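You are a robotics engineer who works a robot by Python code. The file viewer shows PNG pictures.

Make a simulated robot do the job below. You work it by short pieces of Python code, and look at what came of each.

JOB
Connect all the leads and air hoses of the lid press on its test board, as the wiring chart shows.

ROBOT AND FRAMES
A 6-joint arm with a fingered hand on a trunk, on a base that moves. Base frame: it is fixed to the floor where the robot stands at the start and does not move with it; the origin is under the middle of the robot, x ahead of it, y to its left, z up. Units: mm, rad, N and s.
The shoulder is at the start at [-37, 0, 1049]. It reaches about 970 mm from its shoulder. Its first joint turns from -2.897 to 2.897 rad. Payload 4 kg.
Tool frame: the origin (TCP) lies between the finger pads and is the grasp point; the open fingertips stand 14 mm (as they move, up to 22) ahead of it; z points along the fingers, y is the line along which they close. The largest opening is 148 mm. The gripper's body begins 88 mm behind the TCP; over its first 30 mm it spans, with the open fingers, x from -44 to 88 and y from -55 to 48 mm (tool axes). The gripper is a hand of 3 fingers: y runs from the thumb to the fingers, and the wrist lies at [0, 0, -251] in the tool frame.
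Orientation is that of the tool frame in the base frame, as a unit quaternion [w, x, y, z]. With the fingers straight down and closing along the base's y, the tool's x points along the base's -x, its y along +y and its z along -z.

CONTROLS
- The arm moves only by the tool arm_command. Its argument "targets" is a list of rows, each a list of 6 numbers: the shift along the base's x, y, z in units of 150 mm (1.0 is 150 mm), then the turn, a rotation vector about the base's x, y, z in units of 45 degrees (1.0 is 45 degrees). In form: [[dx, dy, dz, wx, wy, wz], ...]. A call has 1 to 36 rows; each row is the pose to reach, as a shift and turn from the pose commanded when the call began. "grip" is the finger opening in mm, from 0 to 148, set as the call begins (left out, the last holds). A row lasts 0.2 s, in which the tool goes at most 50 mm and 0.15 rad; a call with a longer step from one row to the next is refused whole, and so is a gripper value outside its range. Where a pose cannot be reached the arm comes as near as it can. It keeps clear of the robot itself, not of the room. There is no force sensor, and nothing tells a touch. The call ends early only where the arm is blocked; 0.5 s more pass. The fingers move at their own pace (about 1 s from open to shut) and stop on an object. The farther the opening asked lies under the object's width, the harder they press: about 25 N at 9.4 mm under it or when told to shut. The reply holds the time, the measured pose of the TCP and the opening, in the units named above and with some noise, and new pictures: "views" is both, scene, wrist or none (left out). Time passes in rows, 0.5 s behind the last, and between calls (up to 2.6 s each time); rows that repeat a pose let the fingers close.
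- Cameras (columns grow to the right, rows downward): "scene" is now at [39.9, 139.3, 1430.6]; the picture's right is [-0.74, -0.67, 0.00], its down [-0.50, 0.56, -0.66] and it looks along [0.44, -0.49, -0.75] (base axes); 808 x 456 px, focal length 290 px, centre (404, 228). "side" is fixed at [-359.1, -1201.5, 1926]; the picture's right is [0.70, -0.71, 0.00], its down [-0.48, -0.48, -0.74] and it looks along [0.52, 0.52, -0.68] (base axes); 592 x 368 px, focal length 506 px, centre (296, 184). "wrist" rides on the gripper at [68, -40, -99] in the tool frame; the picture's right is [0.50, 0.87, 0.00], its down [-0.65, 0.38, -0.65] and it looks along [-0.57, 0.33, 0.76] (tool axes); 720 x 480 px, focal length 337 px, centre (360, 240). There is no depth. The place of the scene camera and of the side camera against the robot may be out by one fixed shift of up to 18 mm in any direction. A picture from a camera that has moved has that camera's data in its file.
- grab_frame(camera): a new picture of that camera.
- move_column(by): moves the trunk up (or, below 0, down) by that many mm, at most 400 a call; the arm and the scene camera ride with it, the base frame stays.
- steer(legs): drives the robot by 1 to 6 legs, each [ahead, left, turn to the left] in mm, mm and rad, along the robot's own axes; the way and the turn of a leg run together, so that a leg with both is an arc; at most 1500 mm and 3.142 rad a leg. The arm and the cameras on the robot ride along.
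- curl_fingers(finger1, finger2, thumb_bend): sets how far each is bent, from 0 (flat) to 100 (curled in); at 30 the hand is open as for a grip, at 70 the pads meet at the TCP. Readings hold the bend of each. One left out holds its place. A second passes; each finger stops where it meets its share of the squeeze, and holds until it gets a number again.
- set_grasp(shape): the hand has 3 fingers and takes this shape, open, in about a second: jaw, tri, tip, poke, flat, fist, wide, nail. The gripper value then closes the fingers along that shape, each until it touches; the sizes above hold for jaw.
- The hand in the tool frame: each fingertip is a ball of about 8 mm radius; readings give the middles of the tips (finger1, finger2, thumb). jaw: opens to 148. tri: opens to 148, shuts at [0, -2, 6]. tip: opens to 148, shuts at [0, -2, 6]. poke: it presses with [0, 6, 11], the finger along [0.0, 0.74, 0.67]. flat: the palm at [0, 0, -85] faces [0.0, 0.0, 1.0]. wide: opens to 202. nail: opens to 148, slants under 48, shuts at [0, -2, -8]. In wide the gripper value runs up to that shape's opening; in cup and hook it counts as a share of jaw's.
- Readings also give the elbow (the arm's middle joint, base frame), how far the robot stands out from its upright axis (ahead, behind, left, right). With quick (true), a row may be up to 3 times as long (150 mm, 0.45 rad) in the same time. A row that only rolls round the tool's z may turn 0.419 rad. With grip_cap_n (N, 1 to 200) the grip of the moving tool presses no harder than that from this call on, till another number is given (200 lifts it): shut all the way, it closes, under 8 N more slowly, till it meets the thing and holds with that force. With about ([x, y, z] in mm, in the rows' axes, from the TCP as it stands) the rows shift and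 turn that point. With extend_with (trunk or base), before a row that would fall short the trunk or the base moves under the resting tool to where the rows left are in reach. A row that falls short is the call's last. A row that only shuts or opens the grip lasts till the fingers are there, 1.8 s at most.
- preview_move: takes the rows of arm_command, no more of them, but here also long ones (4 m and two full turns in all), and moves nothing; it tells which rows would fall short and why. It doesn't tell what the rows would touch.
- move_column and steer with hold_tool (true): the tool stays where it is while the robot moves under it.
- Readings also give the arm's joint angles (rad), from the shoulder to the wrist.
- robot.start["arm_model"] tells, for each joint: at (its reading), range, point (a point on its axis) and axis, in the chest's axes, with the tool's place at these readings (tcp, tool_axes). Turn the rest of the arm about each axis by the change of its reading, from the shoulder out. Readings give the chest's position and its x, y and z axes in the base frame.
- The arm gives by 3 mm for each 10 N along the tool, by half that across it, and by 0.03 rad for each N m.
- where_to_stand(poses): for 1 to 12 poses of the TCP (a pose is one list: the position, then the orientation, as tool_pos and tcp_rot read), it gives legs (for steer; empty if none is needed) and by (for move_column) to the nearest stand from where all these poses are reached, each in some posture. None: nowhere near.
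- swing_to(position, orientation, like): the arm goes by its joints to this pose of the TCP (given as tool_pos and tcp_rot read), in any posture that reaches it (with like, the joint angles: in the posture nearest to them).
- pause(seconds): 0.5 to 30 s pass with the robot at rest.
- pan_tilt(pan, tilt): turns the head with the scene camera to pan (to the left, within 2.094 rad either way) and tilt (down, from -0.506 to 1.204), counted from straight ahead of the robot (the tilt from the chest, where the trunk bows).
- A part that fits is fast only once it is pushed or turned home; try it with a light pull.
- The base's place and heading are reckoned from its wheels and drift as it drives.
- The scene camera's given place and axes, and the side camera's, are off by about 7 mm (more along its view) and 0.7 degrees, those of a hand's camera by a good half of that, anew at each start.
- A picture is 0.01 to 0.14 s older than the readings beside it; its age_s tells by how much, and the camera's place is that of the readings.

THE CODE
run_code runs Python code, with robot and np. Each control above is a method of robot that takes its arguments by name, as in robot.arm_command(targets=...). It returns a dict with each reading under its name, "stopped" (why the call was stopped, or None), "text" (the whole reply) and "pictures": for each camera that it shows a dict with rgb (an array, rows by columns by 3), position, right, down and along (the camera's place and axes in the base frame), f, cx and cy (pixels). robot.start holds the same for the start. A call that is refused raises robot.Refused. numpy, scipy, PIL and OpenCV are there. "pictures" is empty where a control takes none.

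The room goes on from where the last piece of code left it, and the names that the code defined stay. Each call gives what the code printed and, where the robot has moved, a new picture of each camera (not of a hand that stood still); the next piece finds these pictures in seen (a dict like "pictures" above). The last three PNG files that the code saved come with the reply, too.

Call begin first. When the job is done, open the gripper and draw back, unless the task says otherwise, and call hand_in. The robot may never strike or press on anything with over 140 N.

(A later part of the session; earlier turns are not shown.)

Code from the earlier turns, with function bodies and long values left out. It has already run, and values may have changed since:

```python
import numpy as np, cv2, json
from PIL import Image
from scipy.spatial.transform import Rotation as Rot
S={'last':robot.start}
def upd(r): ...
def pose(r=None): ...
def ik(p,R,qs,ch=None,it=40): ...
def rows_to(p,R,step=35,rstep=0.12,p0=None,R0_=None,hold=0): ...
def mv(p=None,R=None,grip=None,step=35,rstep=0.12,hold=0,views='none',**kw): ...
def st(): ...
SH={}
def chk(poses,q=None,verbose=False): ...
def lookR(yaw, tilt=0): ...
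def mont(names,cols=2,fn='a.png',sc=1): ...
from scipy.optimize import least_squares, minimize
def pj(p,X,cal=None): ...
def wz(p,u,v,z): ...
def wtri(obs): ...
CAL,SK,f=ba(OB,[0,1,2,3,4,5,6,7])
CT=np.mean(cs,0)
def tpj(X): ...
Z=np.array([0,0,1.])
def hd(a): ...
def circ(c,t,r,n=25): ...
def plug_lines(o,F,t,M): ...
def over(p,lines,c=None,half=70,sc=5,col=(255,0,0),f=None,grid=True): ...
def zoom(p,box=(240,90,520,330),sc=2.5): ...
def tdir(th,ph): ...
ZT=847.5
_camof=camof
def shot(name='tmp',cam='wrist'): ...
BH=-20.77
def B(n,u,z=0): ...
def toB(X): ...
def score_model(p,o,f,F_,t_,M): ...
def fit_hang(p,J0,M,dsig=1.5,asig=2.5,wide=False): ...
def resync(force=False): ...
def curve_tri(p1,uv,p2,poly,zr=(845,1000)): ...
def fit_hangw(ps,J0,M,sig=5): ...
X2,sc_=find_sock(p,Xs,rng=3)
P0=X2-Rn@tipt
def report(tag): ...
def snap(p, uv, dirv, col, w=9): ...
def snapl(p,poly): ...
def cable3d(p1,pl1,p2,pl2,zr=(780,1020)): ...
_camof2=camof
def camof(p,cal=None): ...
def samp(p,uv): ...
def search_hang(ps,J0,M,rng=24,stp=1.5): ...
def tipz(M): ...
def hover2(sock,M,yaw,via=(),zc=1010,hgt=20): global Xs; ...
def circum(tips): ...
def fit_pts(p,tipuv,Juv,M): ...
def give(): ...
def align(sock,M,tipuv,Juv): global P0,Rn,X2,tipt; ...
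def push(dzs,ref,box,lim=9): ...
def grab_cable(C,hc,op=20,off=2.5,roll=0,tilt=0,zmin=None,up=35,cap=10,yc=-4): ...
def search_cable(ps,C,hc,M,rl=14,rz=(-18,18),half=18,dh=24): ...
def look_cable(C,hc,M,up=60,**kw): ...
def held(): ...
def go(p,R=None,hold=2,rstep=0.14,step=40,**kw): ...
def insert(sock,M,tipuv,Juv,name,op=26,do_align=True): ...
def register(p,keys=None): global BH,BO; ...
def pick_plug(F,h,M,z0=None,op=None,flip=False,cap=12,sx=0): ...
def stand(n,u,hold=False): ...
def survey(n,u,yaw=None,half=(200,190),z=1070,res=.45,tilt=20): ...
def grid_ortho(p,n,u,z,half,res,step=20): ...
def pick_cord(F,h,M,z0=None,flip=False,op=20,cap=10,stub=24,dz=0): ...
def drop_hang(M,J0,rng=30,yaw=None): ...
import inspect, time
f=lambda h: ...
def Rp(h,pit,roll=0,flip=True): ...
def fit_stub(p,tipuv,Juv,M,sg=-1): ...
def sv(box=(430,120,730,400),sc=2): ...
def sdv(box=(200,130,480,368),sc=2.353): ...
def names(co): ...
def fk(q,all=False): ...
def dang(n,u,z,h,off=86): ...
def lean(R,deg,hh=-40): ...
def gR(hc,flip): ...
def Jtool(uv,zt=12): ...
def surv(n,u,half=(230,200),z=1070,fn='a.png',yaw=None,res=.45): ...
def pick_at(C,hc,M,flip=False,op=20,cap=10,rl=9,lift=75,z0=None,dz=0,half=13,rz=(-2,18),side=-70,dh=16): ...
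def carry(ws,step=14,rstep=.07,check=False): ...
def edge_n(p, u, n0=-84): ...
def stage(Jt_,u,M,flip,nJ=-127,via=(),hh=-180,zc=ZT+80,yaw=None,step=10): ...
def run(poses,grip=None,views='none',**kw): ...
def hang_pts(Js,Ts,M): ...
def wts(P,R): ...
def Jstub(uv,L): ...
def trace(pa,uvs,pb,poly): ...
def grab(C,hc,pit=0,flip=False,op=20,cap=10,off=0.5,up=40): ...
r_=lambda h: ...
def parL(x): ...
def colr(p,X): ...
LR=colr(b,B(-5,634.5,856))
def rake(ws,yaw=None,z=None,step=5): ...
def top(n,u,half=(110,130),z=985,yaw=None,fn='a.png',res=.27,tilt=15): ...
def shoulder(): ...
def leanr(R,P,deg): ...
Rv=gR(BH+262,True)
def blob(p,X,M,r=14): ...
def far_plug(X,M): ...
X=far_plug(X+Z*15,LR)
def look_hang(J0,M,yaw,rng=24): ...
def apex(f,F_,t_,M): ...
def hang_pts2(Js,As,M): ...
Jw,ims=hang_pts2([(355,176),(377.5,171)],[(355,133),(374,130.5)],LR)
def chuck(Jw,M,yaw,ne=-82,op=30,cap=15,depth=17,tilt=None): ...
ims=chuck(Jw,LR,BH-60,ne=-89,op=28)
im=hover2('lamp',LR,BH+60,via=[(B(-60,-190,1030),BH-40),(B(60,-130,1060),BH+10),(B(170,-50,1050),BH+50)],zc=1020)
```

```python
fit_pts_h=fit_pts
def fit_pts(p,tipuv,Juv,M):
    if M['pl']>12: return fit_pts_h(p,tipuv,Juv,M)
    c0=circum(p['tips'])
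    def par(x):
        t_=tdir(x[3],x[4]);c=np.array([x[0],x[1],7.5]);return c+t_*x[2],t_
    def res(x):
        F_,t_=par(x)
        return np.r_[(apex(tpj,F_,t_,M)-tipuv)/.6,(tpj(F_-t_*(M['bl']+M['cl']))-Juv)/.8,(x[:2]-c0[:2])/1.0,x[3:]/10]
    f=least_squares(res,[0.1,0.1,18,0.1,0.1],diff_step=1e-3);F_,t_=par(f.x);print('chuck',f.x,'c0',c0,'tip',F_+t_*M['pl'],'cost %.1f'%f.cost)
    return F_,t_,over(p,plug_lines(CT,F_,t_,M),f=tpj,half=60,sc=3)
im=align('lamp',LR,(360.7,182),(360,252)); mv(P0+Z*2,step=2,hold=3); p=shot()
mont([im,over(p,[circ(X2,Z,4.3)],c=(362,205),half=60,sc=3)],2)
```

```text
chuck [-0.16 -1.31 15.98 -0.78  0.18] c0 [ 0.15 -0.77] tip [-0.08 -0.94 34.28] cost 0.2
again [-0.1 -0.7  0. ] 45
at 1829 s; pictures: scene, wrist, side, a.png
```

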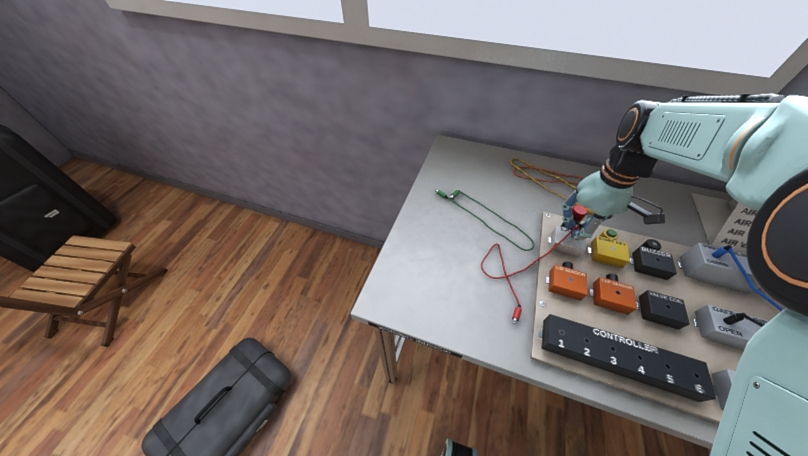

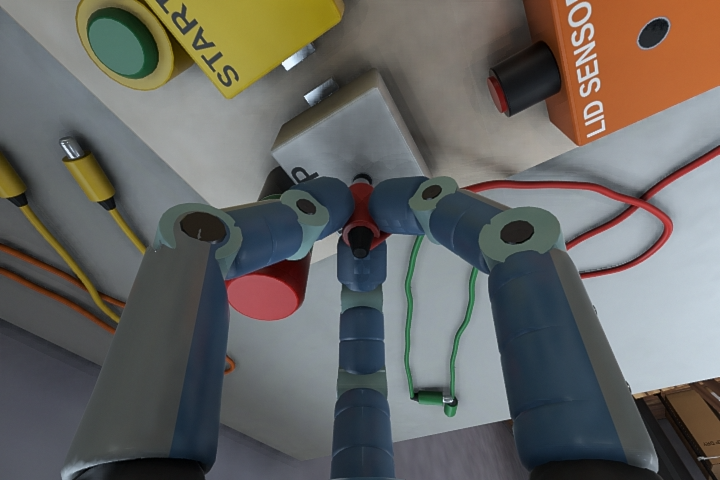

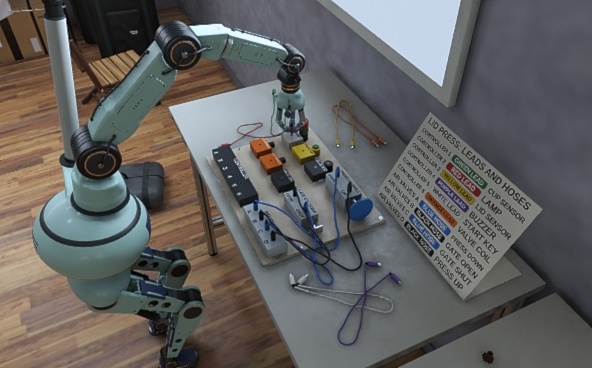

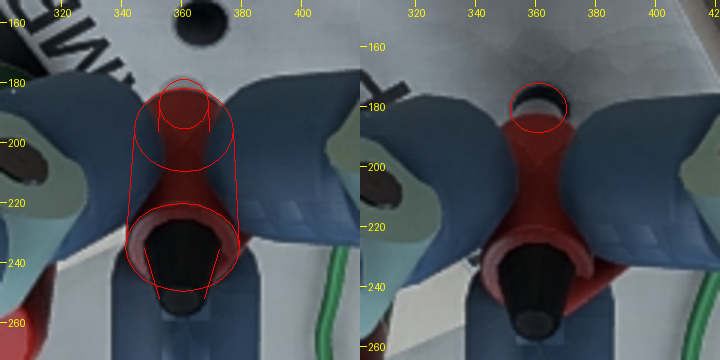

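```python
insert('lamp',LR,(360.7,182),(360,252),'red',op=24,do_align=False)
```

```text
-1:-1.3/-0.3 -4:-3.6/0.4 -7:-5.7/1.3 -10:-7.6/2.4 -13:-8.3/4.7 -16:-11.0/5.0 -18.5:-13.1/5.4 -21:-13.5/7.5 cone [-0.4  3.9] centre [ 0.27 -0.09]
pull: give -0.7 cone [-0.2 -0.1]
seated face vs socket [ 0.28  0.22 -1.14]
{'A': 'blue1', 'down': 'blue1', 'C': 'blue2', 'shut': 'blue2', 'up': 'black1', 'D': 'black1', 'open': 'black2', 'B': 'black2', 'lamp': 'red'}
at 1845 s; pictures: scene, wrist, side, a.png
```

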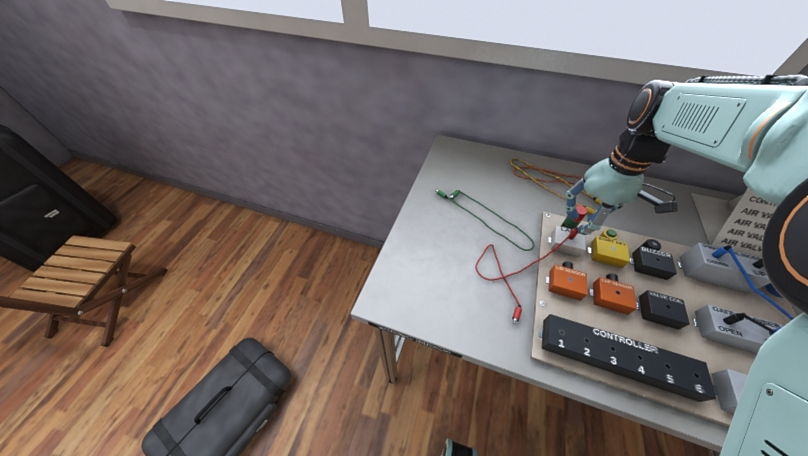

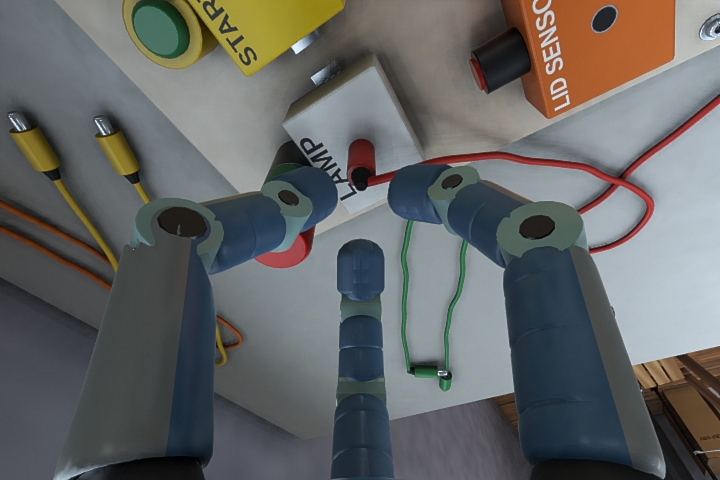

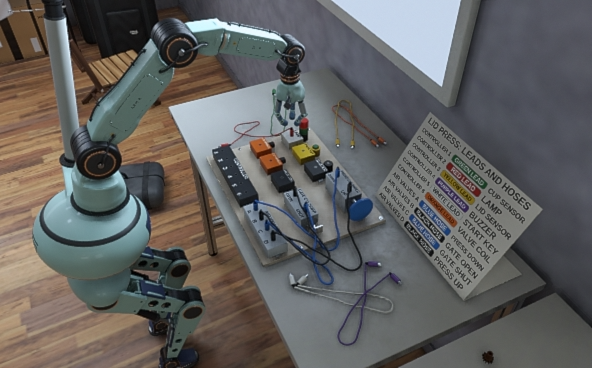

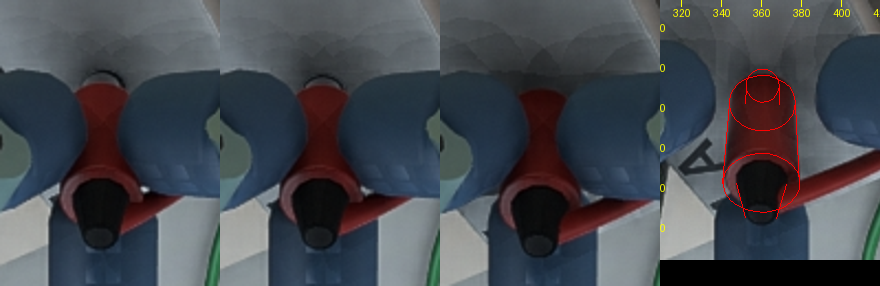

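```python
def sync_avg(n=5):
    P_=[];Rs=[]
    for _ in range(n):
        upd(robot.pause(seconds=0.5)); p,R=pose(); P_.append(p); Rs.append(R)
    pm=np.mean(P_,0); Rm=Rot.from_matrix(np.array(Rs)).mean().as_matrix()
    print('sync',pm-S['p'],np.degrees(Rot.from_matrix(Rm@S['R'].T).as_rotvec())); S['p'],S['R']=pm,Rm
def resync(force=False):
    p,R=pose()
    if force or np.linalg.norm(p-S['p'])>3.8 or np.degrees(Rot.from_matrix(R@S['R'].T).magnitude())>0.9: sync_avg(3)
def reg(n=70,u=110):
    if S['p'][2]<1040: mv(np.r_[S['p'][:2],1060],step=20)
    upd(robot.set_grasp(shape='wide')); go(B(n,u,1070),lookR(BH,10),hold=4); sync_avg(4); register(shot('reg')); upd(robot.set_grasp(shape='jaw'))
reg()
p=top(50,-130,half=(130,140),z=1000)
```

```text
sync [0.88 0.33 1.6 ] [ 0.13 -0.18  0.08]
register 10 shift [0.8  1.22] turn 0.27
at 1856 s; pictures: scene, wrist, side, a.png
```

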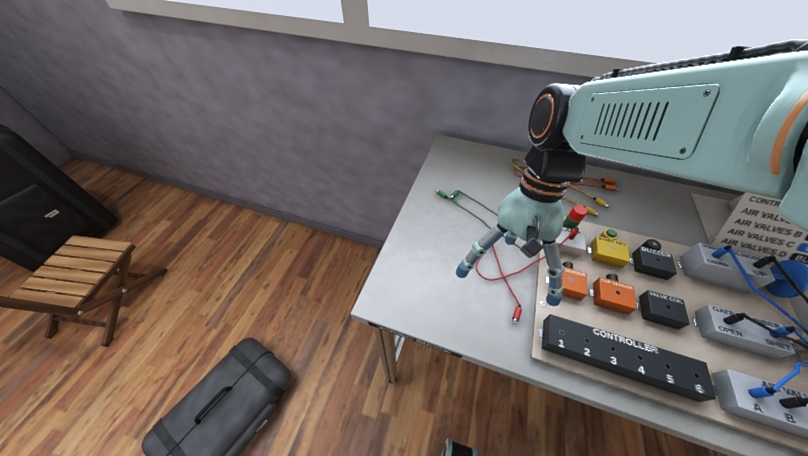

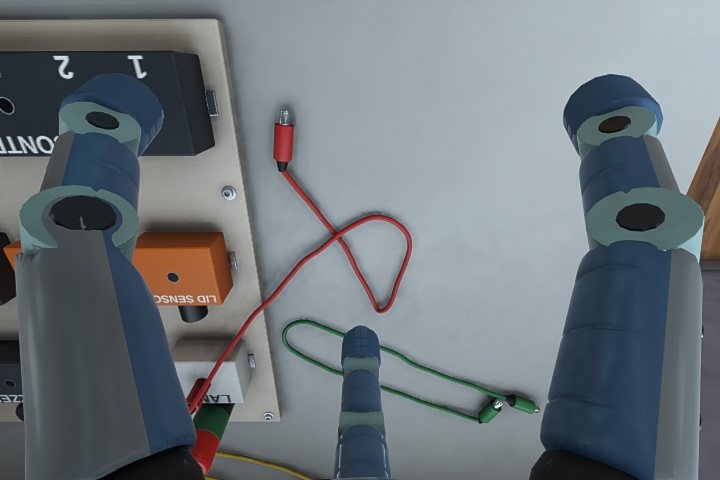

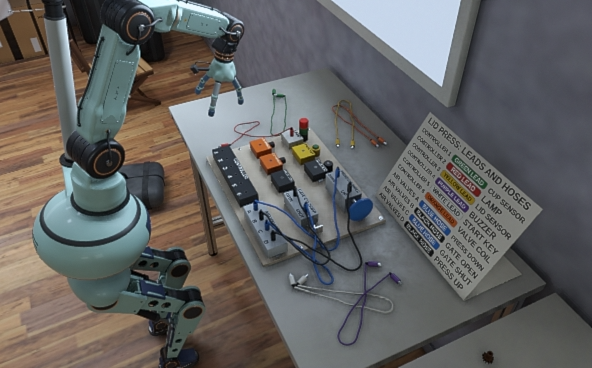

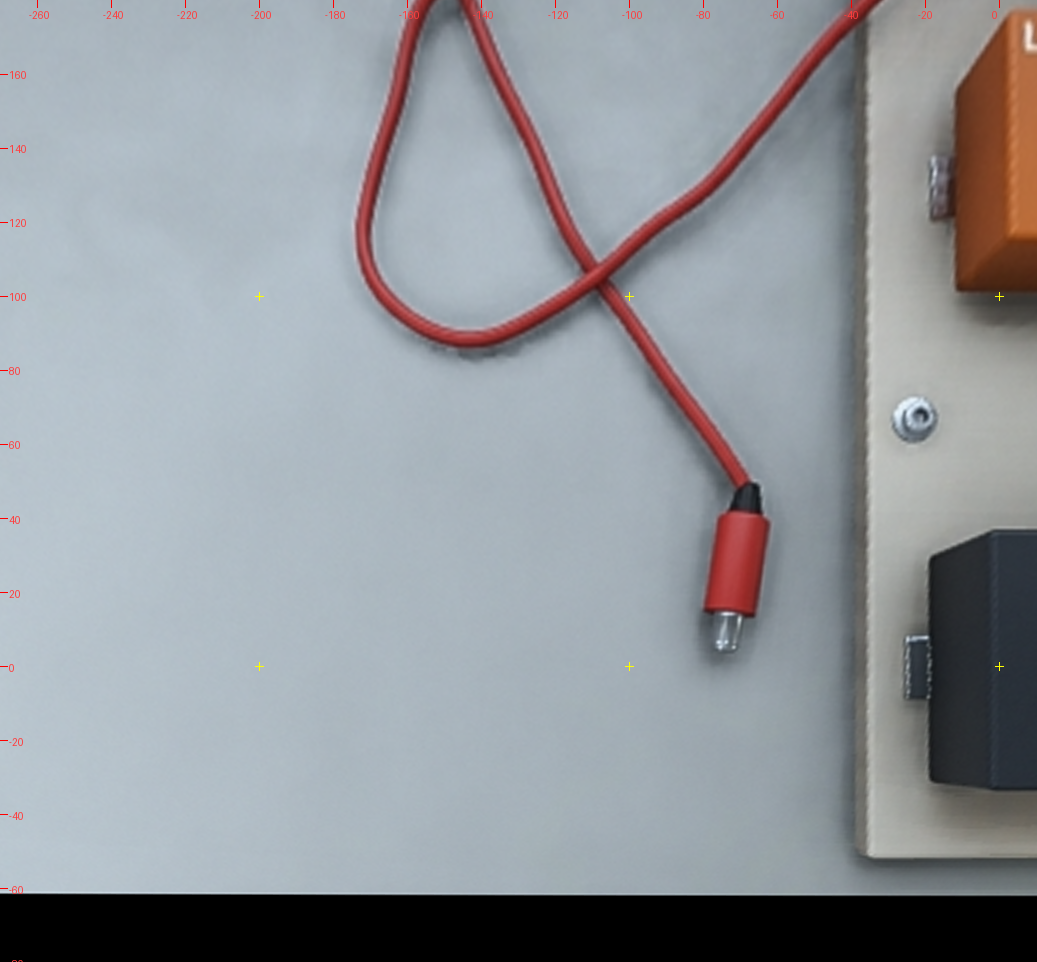

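```python
hc=pick_at(B(66,-81),BH-144,LR,flip=False,op=17,rz=(-1,8),rl=6,dz=-0.6,lift=85,half=10); st()
```

```text
cable [ 66.59 -80.19 851.5 ] head-BH -144 slope -20 score 60
[[8.1, 4.8, 7.8], [-7.1, 4.6, 7.2], [-0.4, -7.7, 8.1]]
tip radii [9.42 8.46 7.71]
t 1868.3 pos [466.3 -70.5 930.6] err [ 1.23  0.58 -1.6 ] rerr [0.11 0.02 0.  ] g 0.0 q [-0.305, 0.182, 0.0, 1.955, -0.07, 0.834, -1.855]
at 1869 s; pictures: scene, wrist, side, b.png
```

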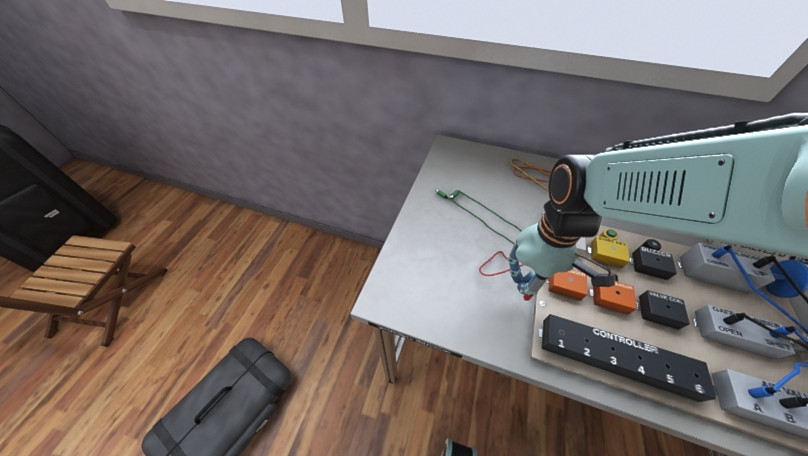

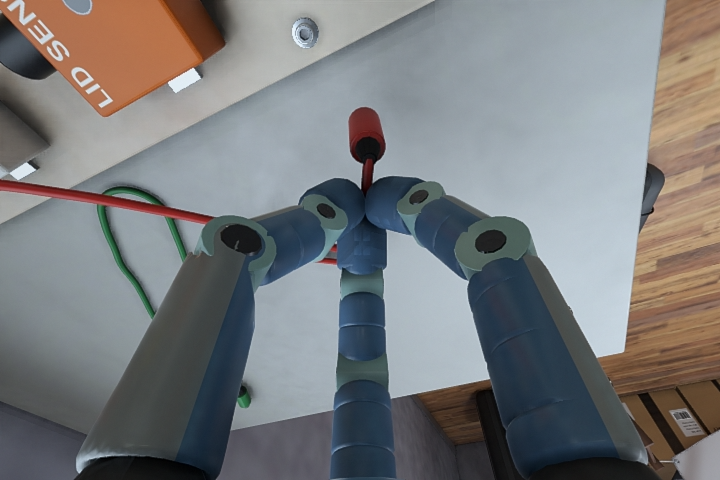

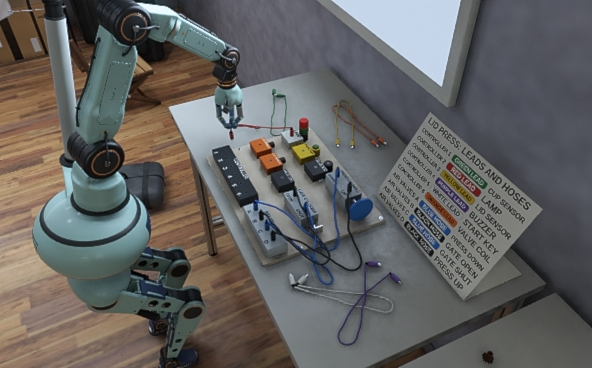

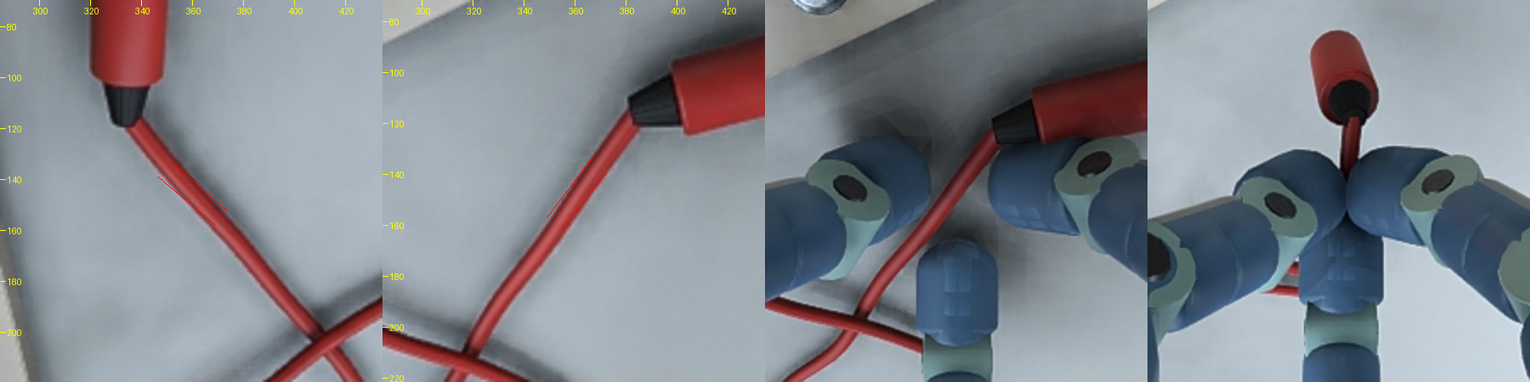

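```python
def stage2(Juv,L,u,M,flip,via=(),nJ=-136,**kw):
    Jt_=Jstub(Juv,L); ang=np.degrees(np.arctan2(-Jt_[1]-4,Jt_[0])) if not flip else np.degrees(np.arctan2(Jt_[1]+4,-Jt_[0])); print(Jt_,ang)
    return stage(Jt_,u,M,flip,nJ=nJ,hh=-180-ang*.6,via=via,**kw)
Jw=stage2((369,159),22,-200,LR,False,via=[(B(20,-130,ZT+110),gR(BH-165,False))],step=12); print(edge_n(SH['oh2'],-200))
```

```text
[ 21.11 -10.02  13.  ] 15.925525031874976
tip radii [9.42 8.46 7.71]
J [333.1   79.27 856.96] B [-112.76 -176.67  856.96] lean [5.48 0.46] score [np.float32(7.0), np.float32(8.1)]
edge (np.float64(-92.75), np.float32(65.30935))
(np.float64(-83.25), np.float32(40.914146))
at 1892 s; pictures: scene, wrist, side, b.png, a.png
```

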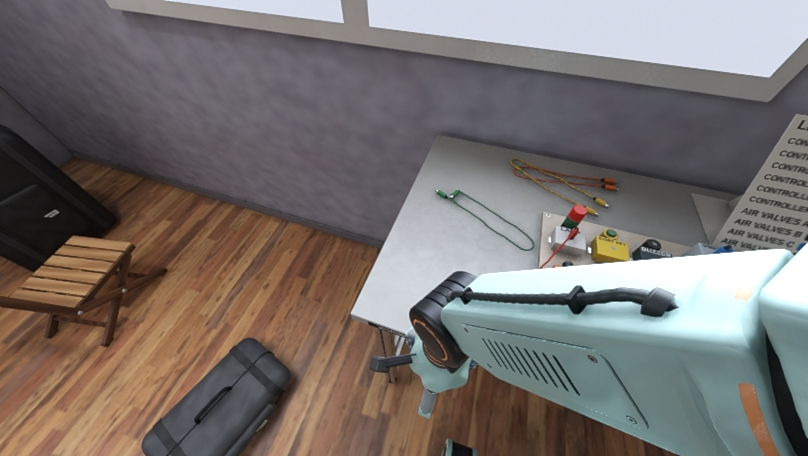

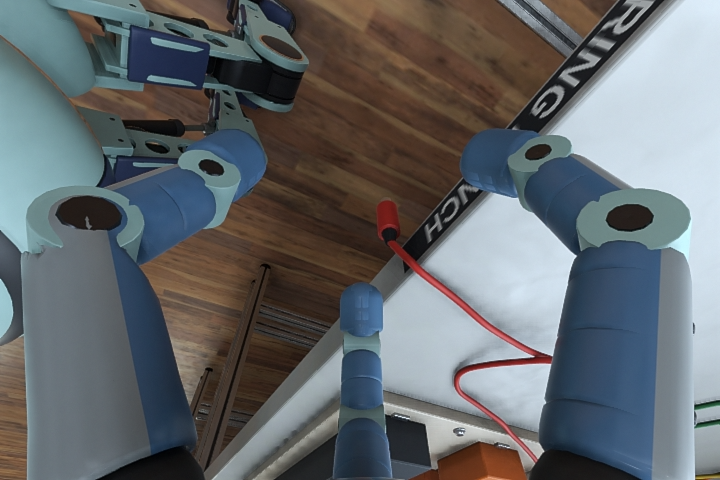

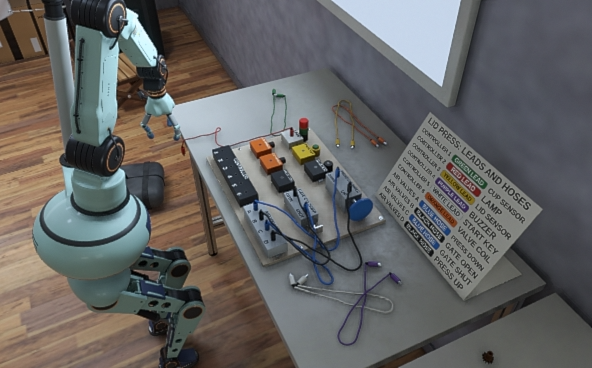

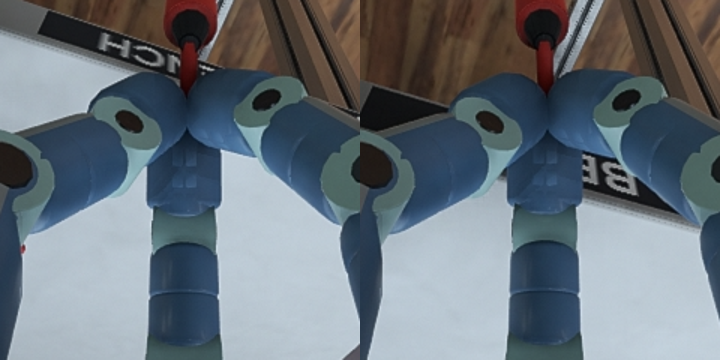

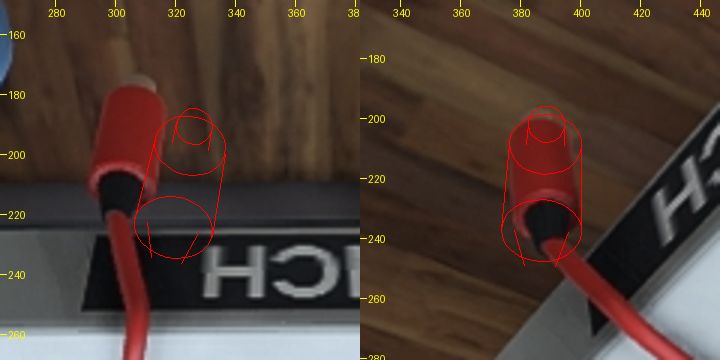

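```python
Jw,ims=hang_pts2([(300,219),(388,241)],[(307,177),(387,200)],LR); mont(ims)
print(toB(wz(SH['oh1'],330,259,ZT)),toB(wz(SH['oh1'],285,259,ZT)),toB(wz(SH['oh2'],380,303,ZT)))
```

```text
[ -99.88 -163.29  830.92] [ 0.2  0.8 -0.6 -1.4  1.6  1.  -1.1 -1. ]
[ -83.38 -180.89  847.5 ] [ -83.54 -154.15  847.5 ] [ -86.21 -129.26  847.5 ]
at 1892 s; pictures: a.png
```

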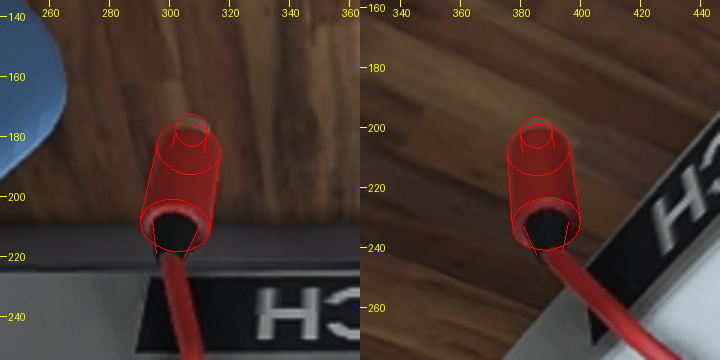

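```python
poly=[(389,242),(400,252),(412,265),(430,281),(455,298),(480,321),(505,338),(540,355)]
Image.fromarray(SH['oh1']['rgb']).save('a.png')
```

```text
at 1892 s; pictures: a.png
```

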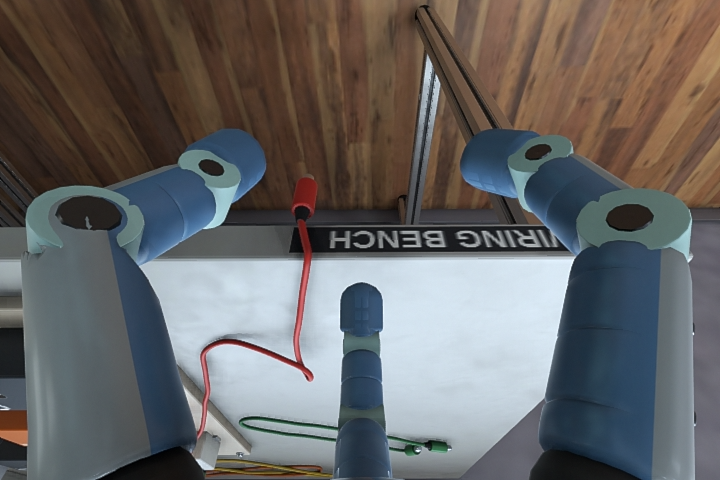

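```python
pts=trace(SH['oh1'],[(303,232),(307,250),(305,270),(303,290),(300,315),(297,340),(299,360)],SH['oh2'],poly)
```

```text
(303, 232) [ -96.16 -165.25  837.5 ] 0.2
(307, 250) [ -91.93 -168.22  848.  ] 0.2
(305, 270) [ -78.67 -165.96  852.  ] 0.2
(303, 290) [ -60.6  -162.75  853.5 ] 0.2
(300, 315) [ -39.42 -158.76  858.5 ] 0.0
(297, 340) [  -9.95 -153.15  861.  ] 0.0
(299, 360) [  21.55 -150.59  861.5 ] 0.1
at 1892 s; pictures: none, as the robot has not moved
```

```python
mv(S['p']+Z*40)
hc=pick_at(B(-50,-160.7,856),BH+170,LR,flip=False,op=17,rz=(-5,6),rl=6,lift=95,half=12)
r_=lambda h:gR(BH+h,False); ims=[sdv((140,60,340,190),3)]
for P_ in (B(-70,-190,1000),B(-85,-215,1020)):
    print(np.linalg.norm(P_-SK['lamp']-Z*35)); carry([(P_,r_(160))],step=6); ims.append(sdv((140,60,340,190),3))
mont(ims,3)
```

```text
cable [ -50.17 -159.72  852.  ] head-BH 170 slope 10 score 59
[[4.8, 3.6, 6.7], [-5.8, 4.3, 6.9], [0.8, -9.1, 7.7]]
tip radii [4.66 6.09 8.21]
Traceback (most recent call last):
  File "code194", line 2, in <module>
    hc=pick_at(B(-50,-160.7,856),BH+170,LR,flip=False,op=17,rz=(-5,6),rl=6,lift=95,half=12)
  File "code117", line 13, in pick_at
    if not ok: raise Exception('not held')
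               ^^^^^^^^^^^^^^^^^^^^^^^^^^^
Exception: not held
at 1906 s; pictures: scene, wrist, side, b.png
```

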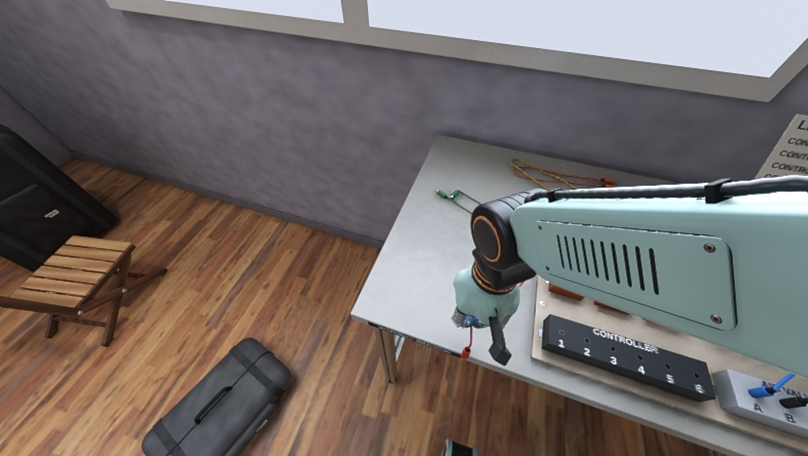

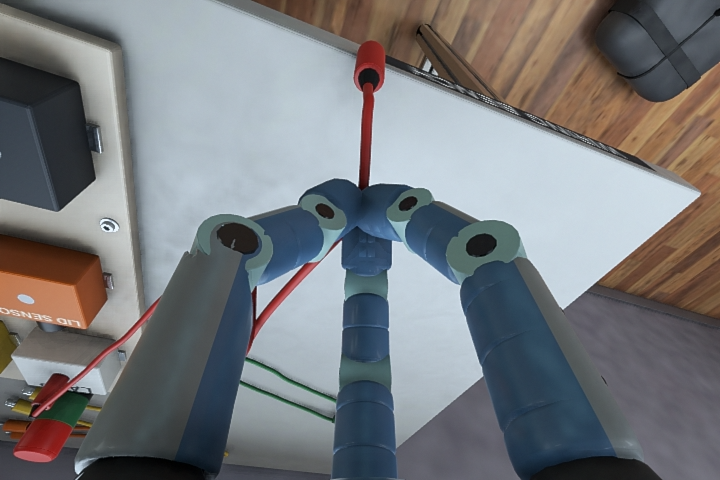

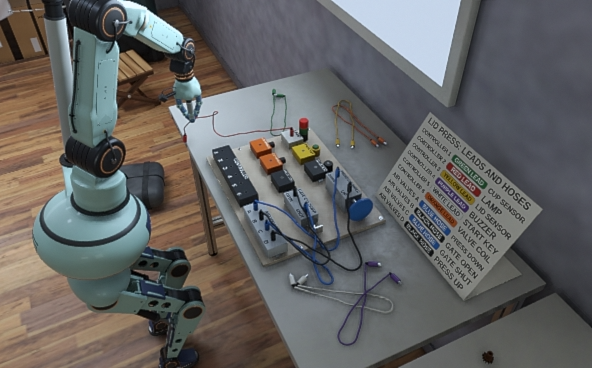

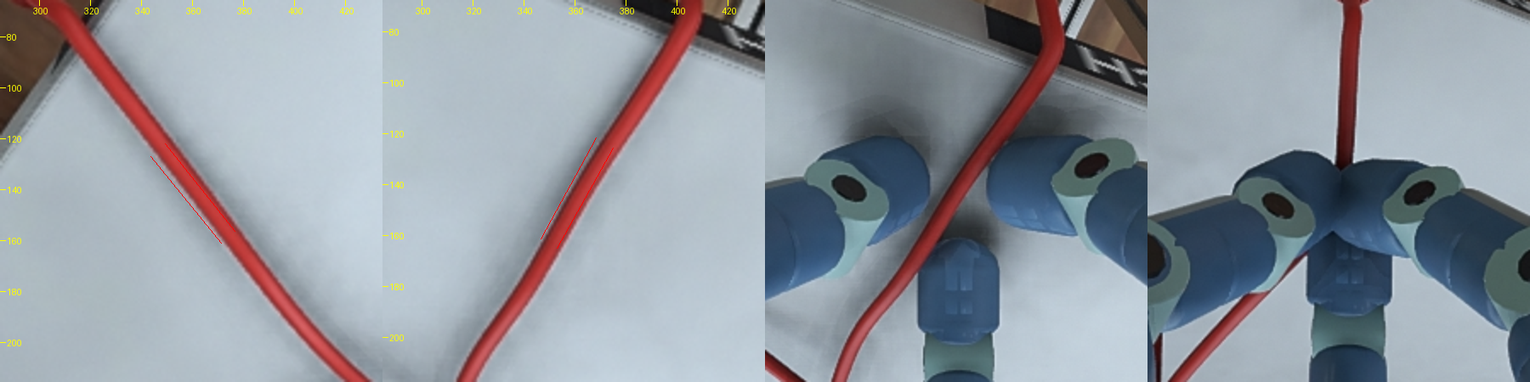

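```python
r_=lambda h:gR(BH+h,False)
carry([(B(-95,-185,945),r_(160)),(B(-118,-195,935),r_(160))],step=5); mv(hold=5); a=sdv((140,60,340,190),3)
Jw=stage2((368,82),58,-185,LR,False,nJ=-140,step=8); Image.fromarray(a).save('c.png')
```

```text
tip radii [4.66 6.09 8.21]
[ 33.05 -16.4   57.  ] 20.567469643463408
tip radii [4.66 6.09 8.21]
J [333.17  88.94 818.74] B [-116.15 -185.72  818.74] lean [-0.4  -0.46] score [np.float32(9.4), np.float32(6.8)]
edge (np.float64(-90.5), np.float32(55.969673))
at 1927 s; pictures: scene, wrist, side, b.png, a.png, c.png
```

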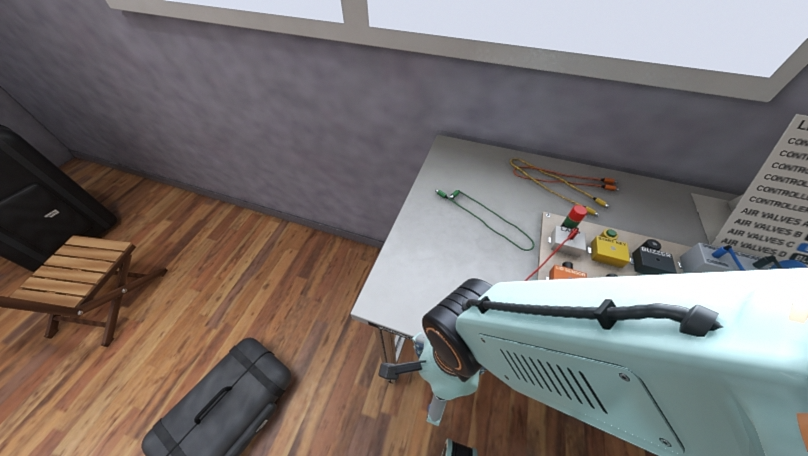

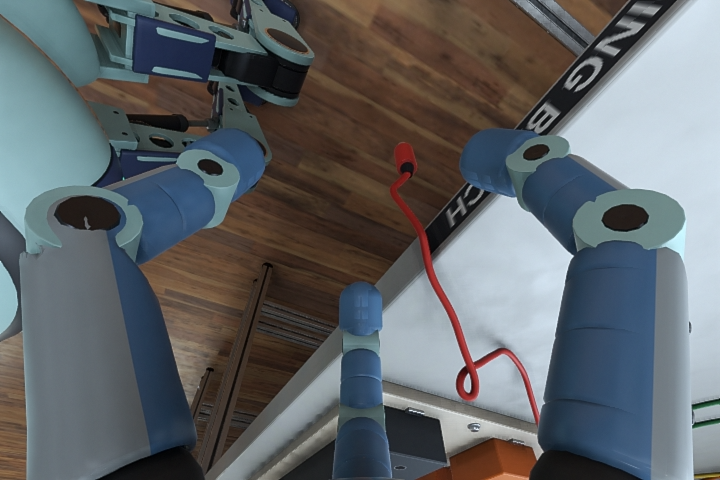

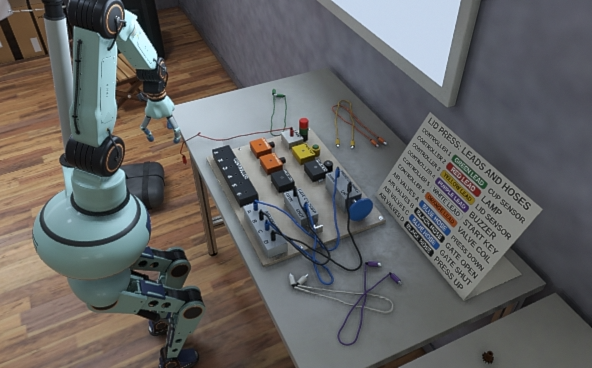

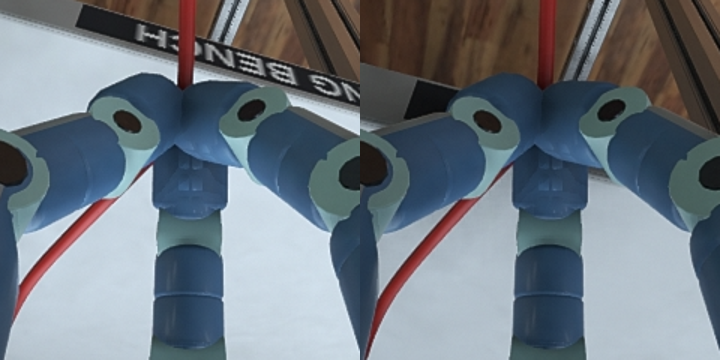

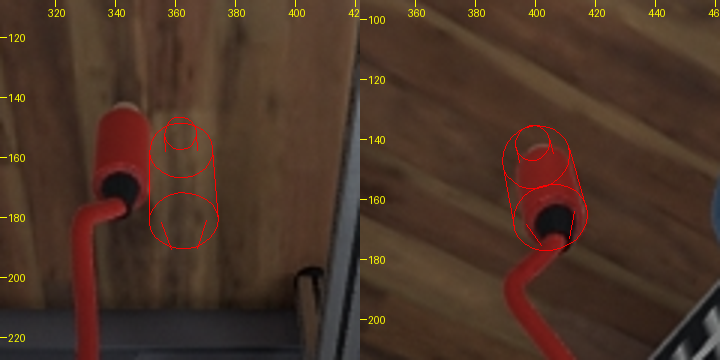

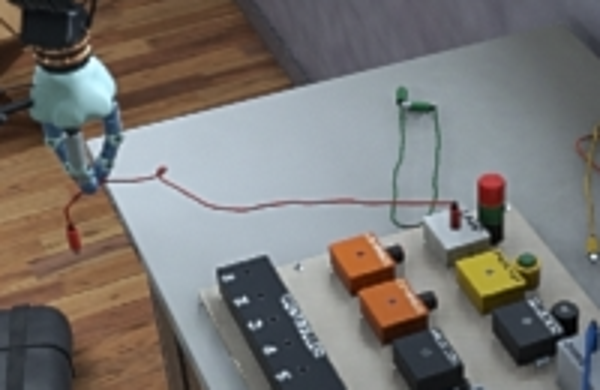

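```python
Jw,ims=hang_pts2([(341,177),(407,173)],[(343,143),(402,143)],LR); mont(ims); Image.fromarray(SH['oh1']['rgb']).save('b.png')
```

```text
[-100.49 -170.88  783.13] [ 0.1  0.1 -0.3 -0.8  0.4  1.5  0.2 -1.3]
at 1927 s; pictures: a.png, b.png
```

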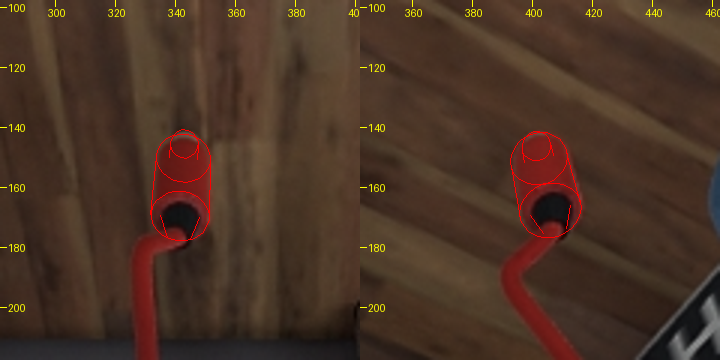

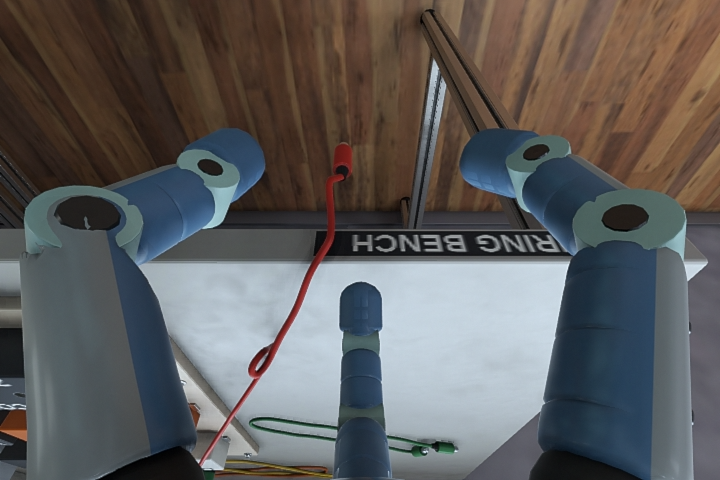

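```python
mv(S['p']+Z*110,step=20)
stand(-375,45); reg(50,100)
Jw,ims=look_hang(B(-100.5,-171,783),LR,BH-60,rng=12); mont(ims)
R=lean(lookR(BH-60,0),26,0); G=Jw-Z*17-R[:,2]*7.5
print(chk(rows_to(G-R[:,2]*60,R)+rows_to(G,R,p0=G-R[:,2]*60,R0_=R)))
print(toB(wz(SH['oh1'],330,259,ZT))); Image.fromarray(SH['oh1']['rgb']).save('b.png')
```

```text
stand [-376.57   47.73    0.  ] -0.372
sync [-1.4  -0.3  -0.57] [-0.3  -0.35  0.09]
register 10 shift [-0.96 -0.28] turn -0.04
J [341.97  70.58 783.21] B [-100.75 -172.22  783.21] lean [-0.19  0.39] score [np.float32(12.6), np.float32(11.8)]
(np.float64(-0.006761721313826019), np.float64(0.6022637526479093), array([-0.82,  0.46,  0.  ,  2.51, -2.11,  0.53,  2.88]))
[ -56.49 -152.41  847.5 ]
at 1945 s; pictures: scene, wrist, side, a.png, b.png
```

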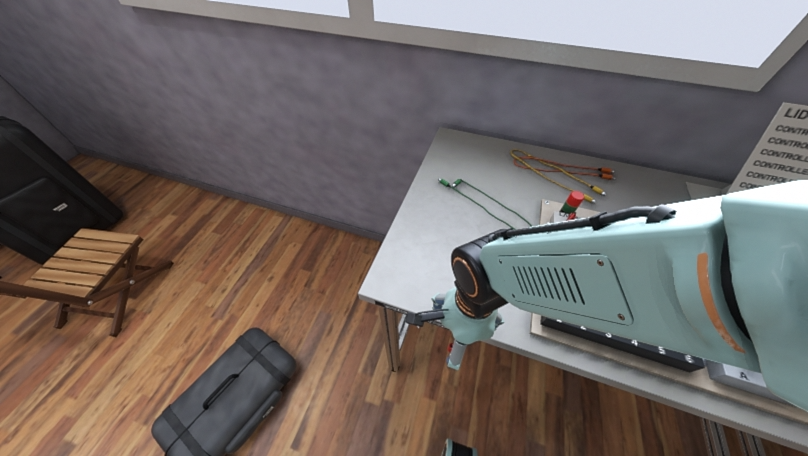

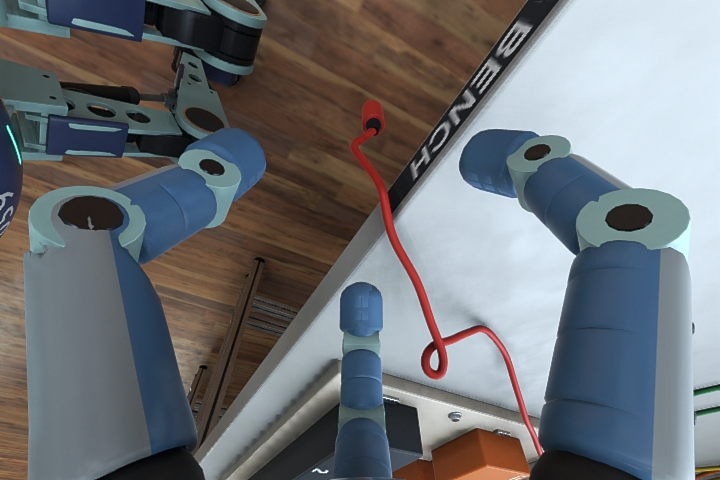

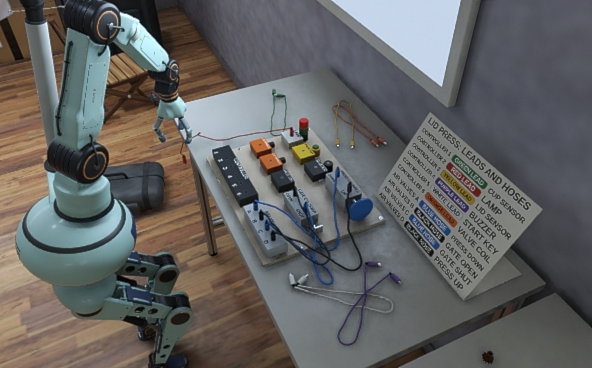

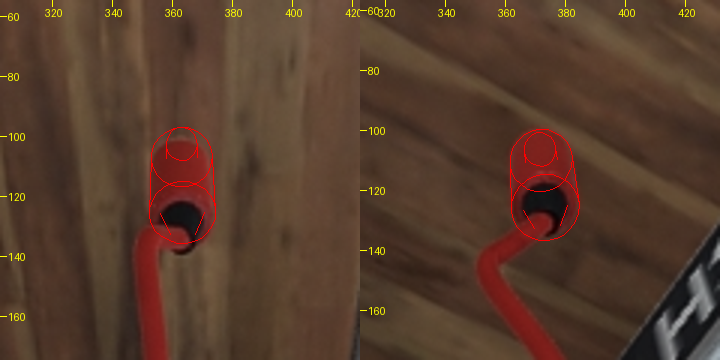

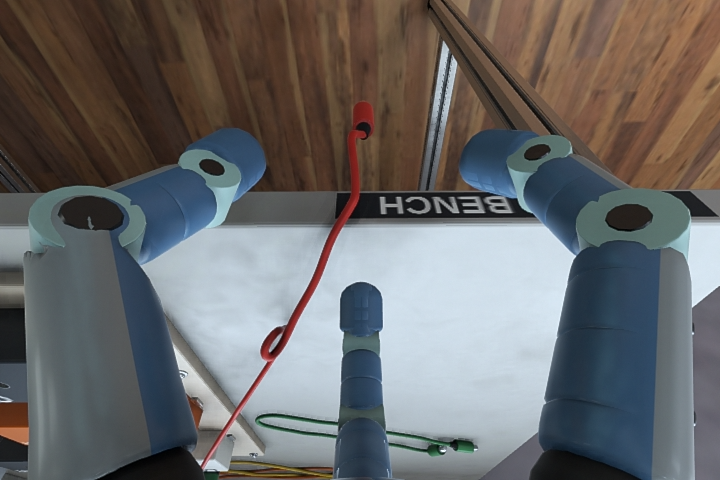

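```python
import inspect
a=shot('w0'); b=shot('sc','scene'); c=shot('sd','side')
Image.fromarray(a['rgb']).save('a.png'); Image.fromarray(zoom(b,(0,0,808,456),1.6)).save('b.png'); Image.fromarray(zoom(c,(0,0,592,368),2)).save('c.png'); print(toB(Jw))
```

```text
[-100.75 -172.22  783.21]
at 1945 s; pictures: a.png, b.png, c.png
```

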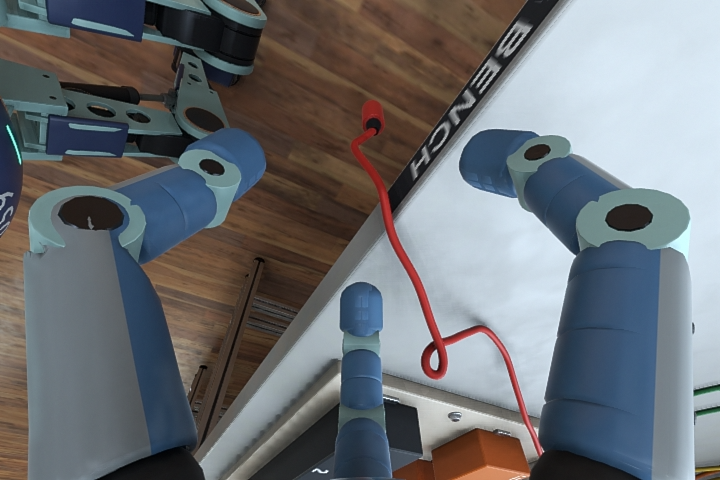

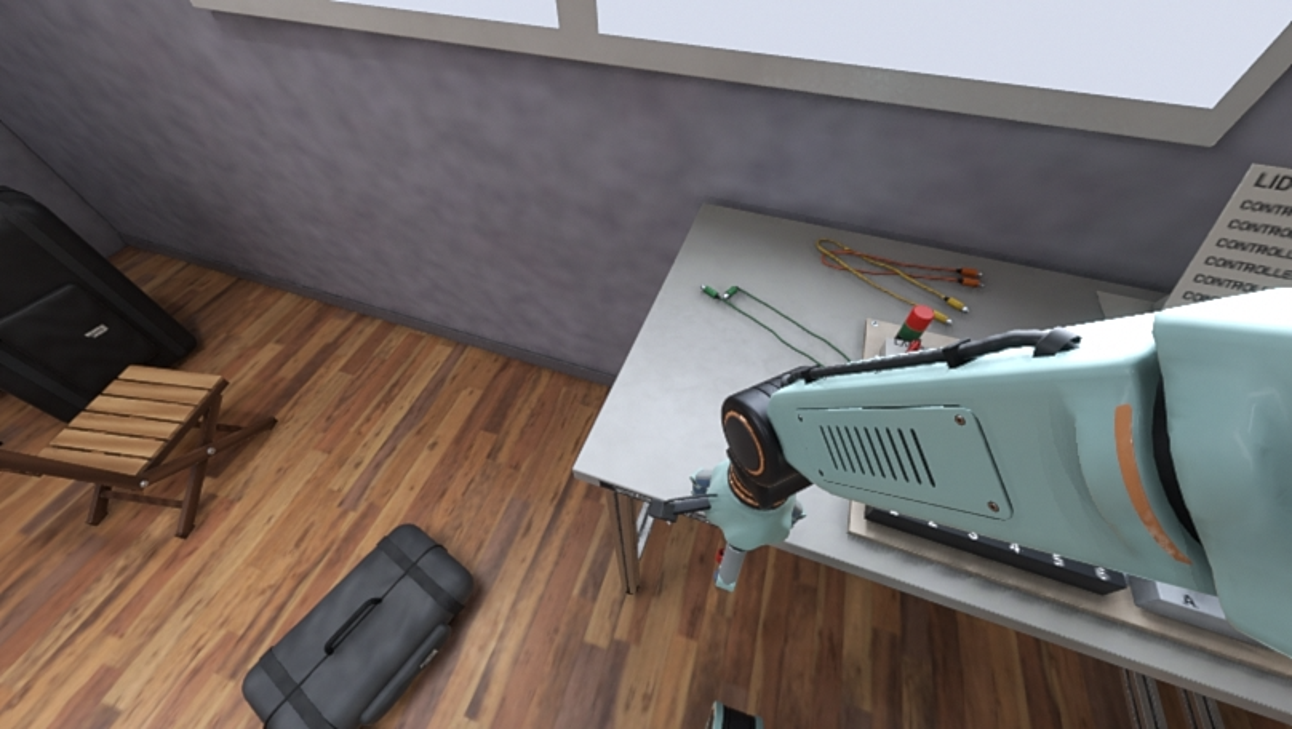

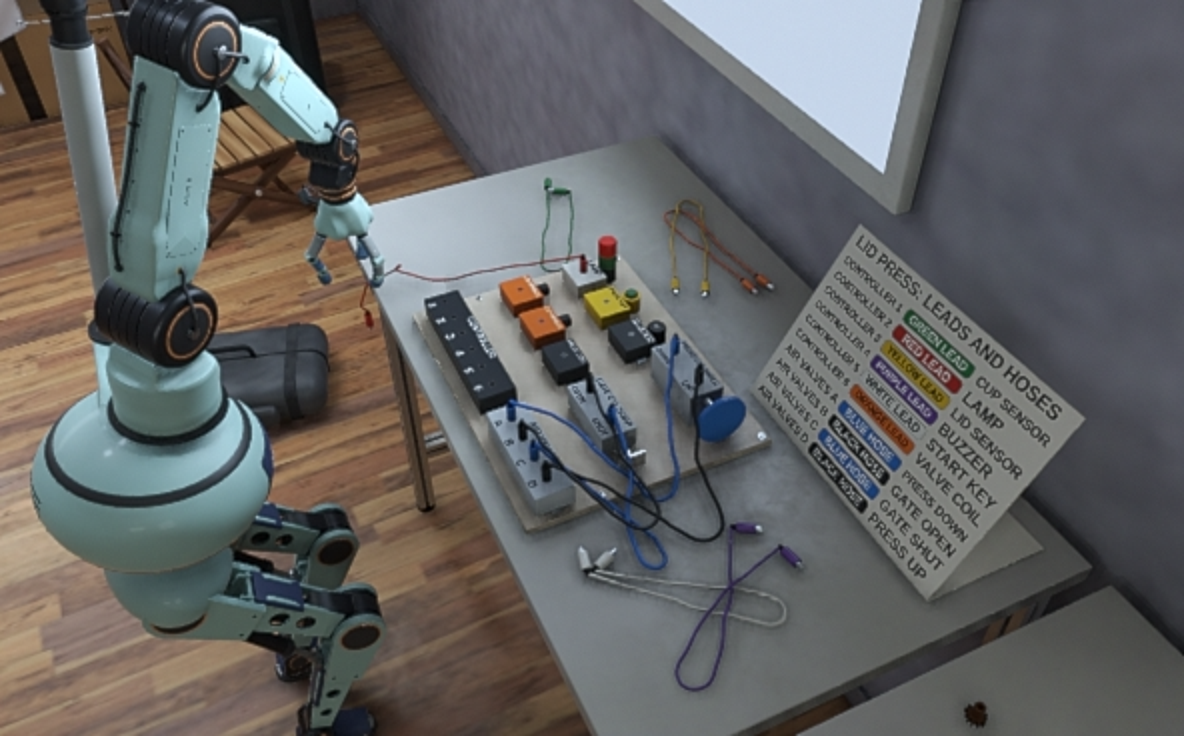

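```python
def chuck_poses(Jw,yaw,tilt,depth=17):
    R=lean(lookR(yaw,0),tilt,0); ax=R[:,2]; G=Jw-Z*depth-ax*7.5
    return [(G-ax*130,R),(G-ax*60,R),(G,R),(G+Z*15-hd(BH)*8,R),(G+Z*100-hd(BH)*30,R),(G+Z*130-hd(BH)*30,lookR(yaw,0))]
for dn in [0,-40,-80,-120]:
  for du in [0,-60,-120]:
    sh_=hd(BH)*dn+hd(BH-90)*du
    q=np.array(S['last']['joint angles']); ps=[];p0,R0_=S['p']-sh_,S['R']
    q,e=ik(p0,R0_,q)
    for p,R in chuck_poses(Jw-sh_,BH-60,26):
        ps+=rows_to(p,R,10,.06,p0=p0,R0_=R0_);p0,R0_=ps[-1]
    c=chk(ps,q); G,R=chuck_poses(Jw-sh_,BH-60,26)[2]; qq,e=ik(G,R,q); print(dn,du,'%.2f %.2f'%c[:2],qq.round(2))
```

```text
0 0 -0.04 0.22 [-0.82  0.46  0.    2.51 -2.11  0.53  2.88]
0 -60 -0.17 0.29 [-0.66  0.42  0.    2.63 -2.4   0.56  3.03]
0 -120 -0.28 0.42 [-0.44  0.4   0.    2.72 -2.69  0.61  3.12]
-40 0 0.03 0.24 [-0.73  0.46  0.    2.42 -2.09  0.47  2.76]
-40 -60 -0.09 0.31 [-0.57  0.42  0.    2.53 -2.39  0.49  2.93]
-40 -120 -0.19 0.47 [-0.38  0.4   0.    2.62 -2.68  0.51  3.04]
-80 0 0.12 0.25 [-0.66  0.48  0.    2.33 -2.03  0.41  2.62]
-80 -60 0.00 0.33 [-0.51  0.44  0.    2.43 -2.35  0.41  2.81]
-80 -120 -0.08 0.49 [-0.33  0.41  0.    2.5  -2.66  0.42  2.96]
-120 0 0.21 0.26 [-0.6   0.51  0.    2.22 -1.94  0.36  2.46]
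-120 -60 0.10 0.35 [-0.46  0.46  0.    2.32 -2.27  0.34  2.67]
-120 -120 0.02 0.55 [-0.29  0.43  0.    2.39 -2.6   0.34  2.87]
at 1945 s; pictures: none, as the robot has not moved
```

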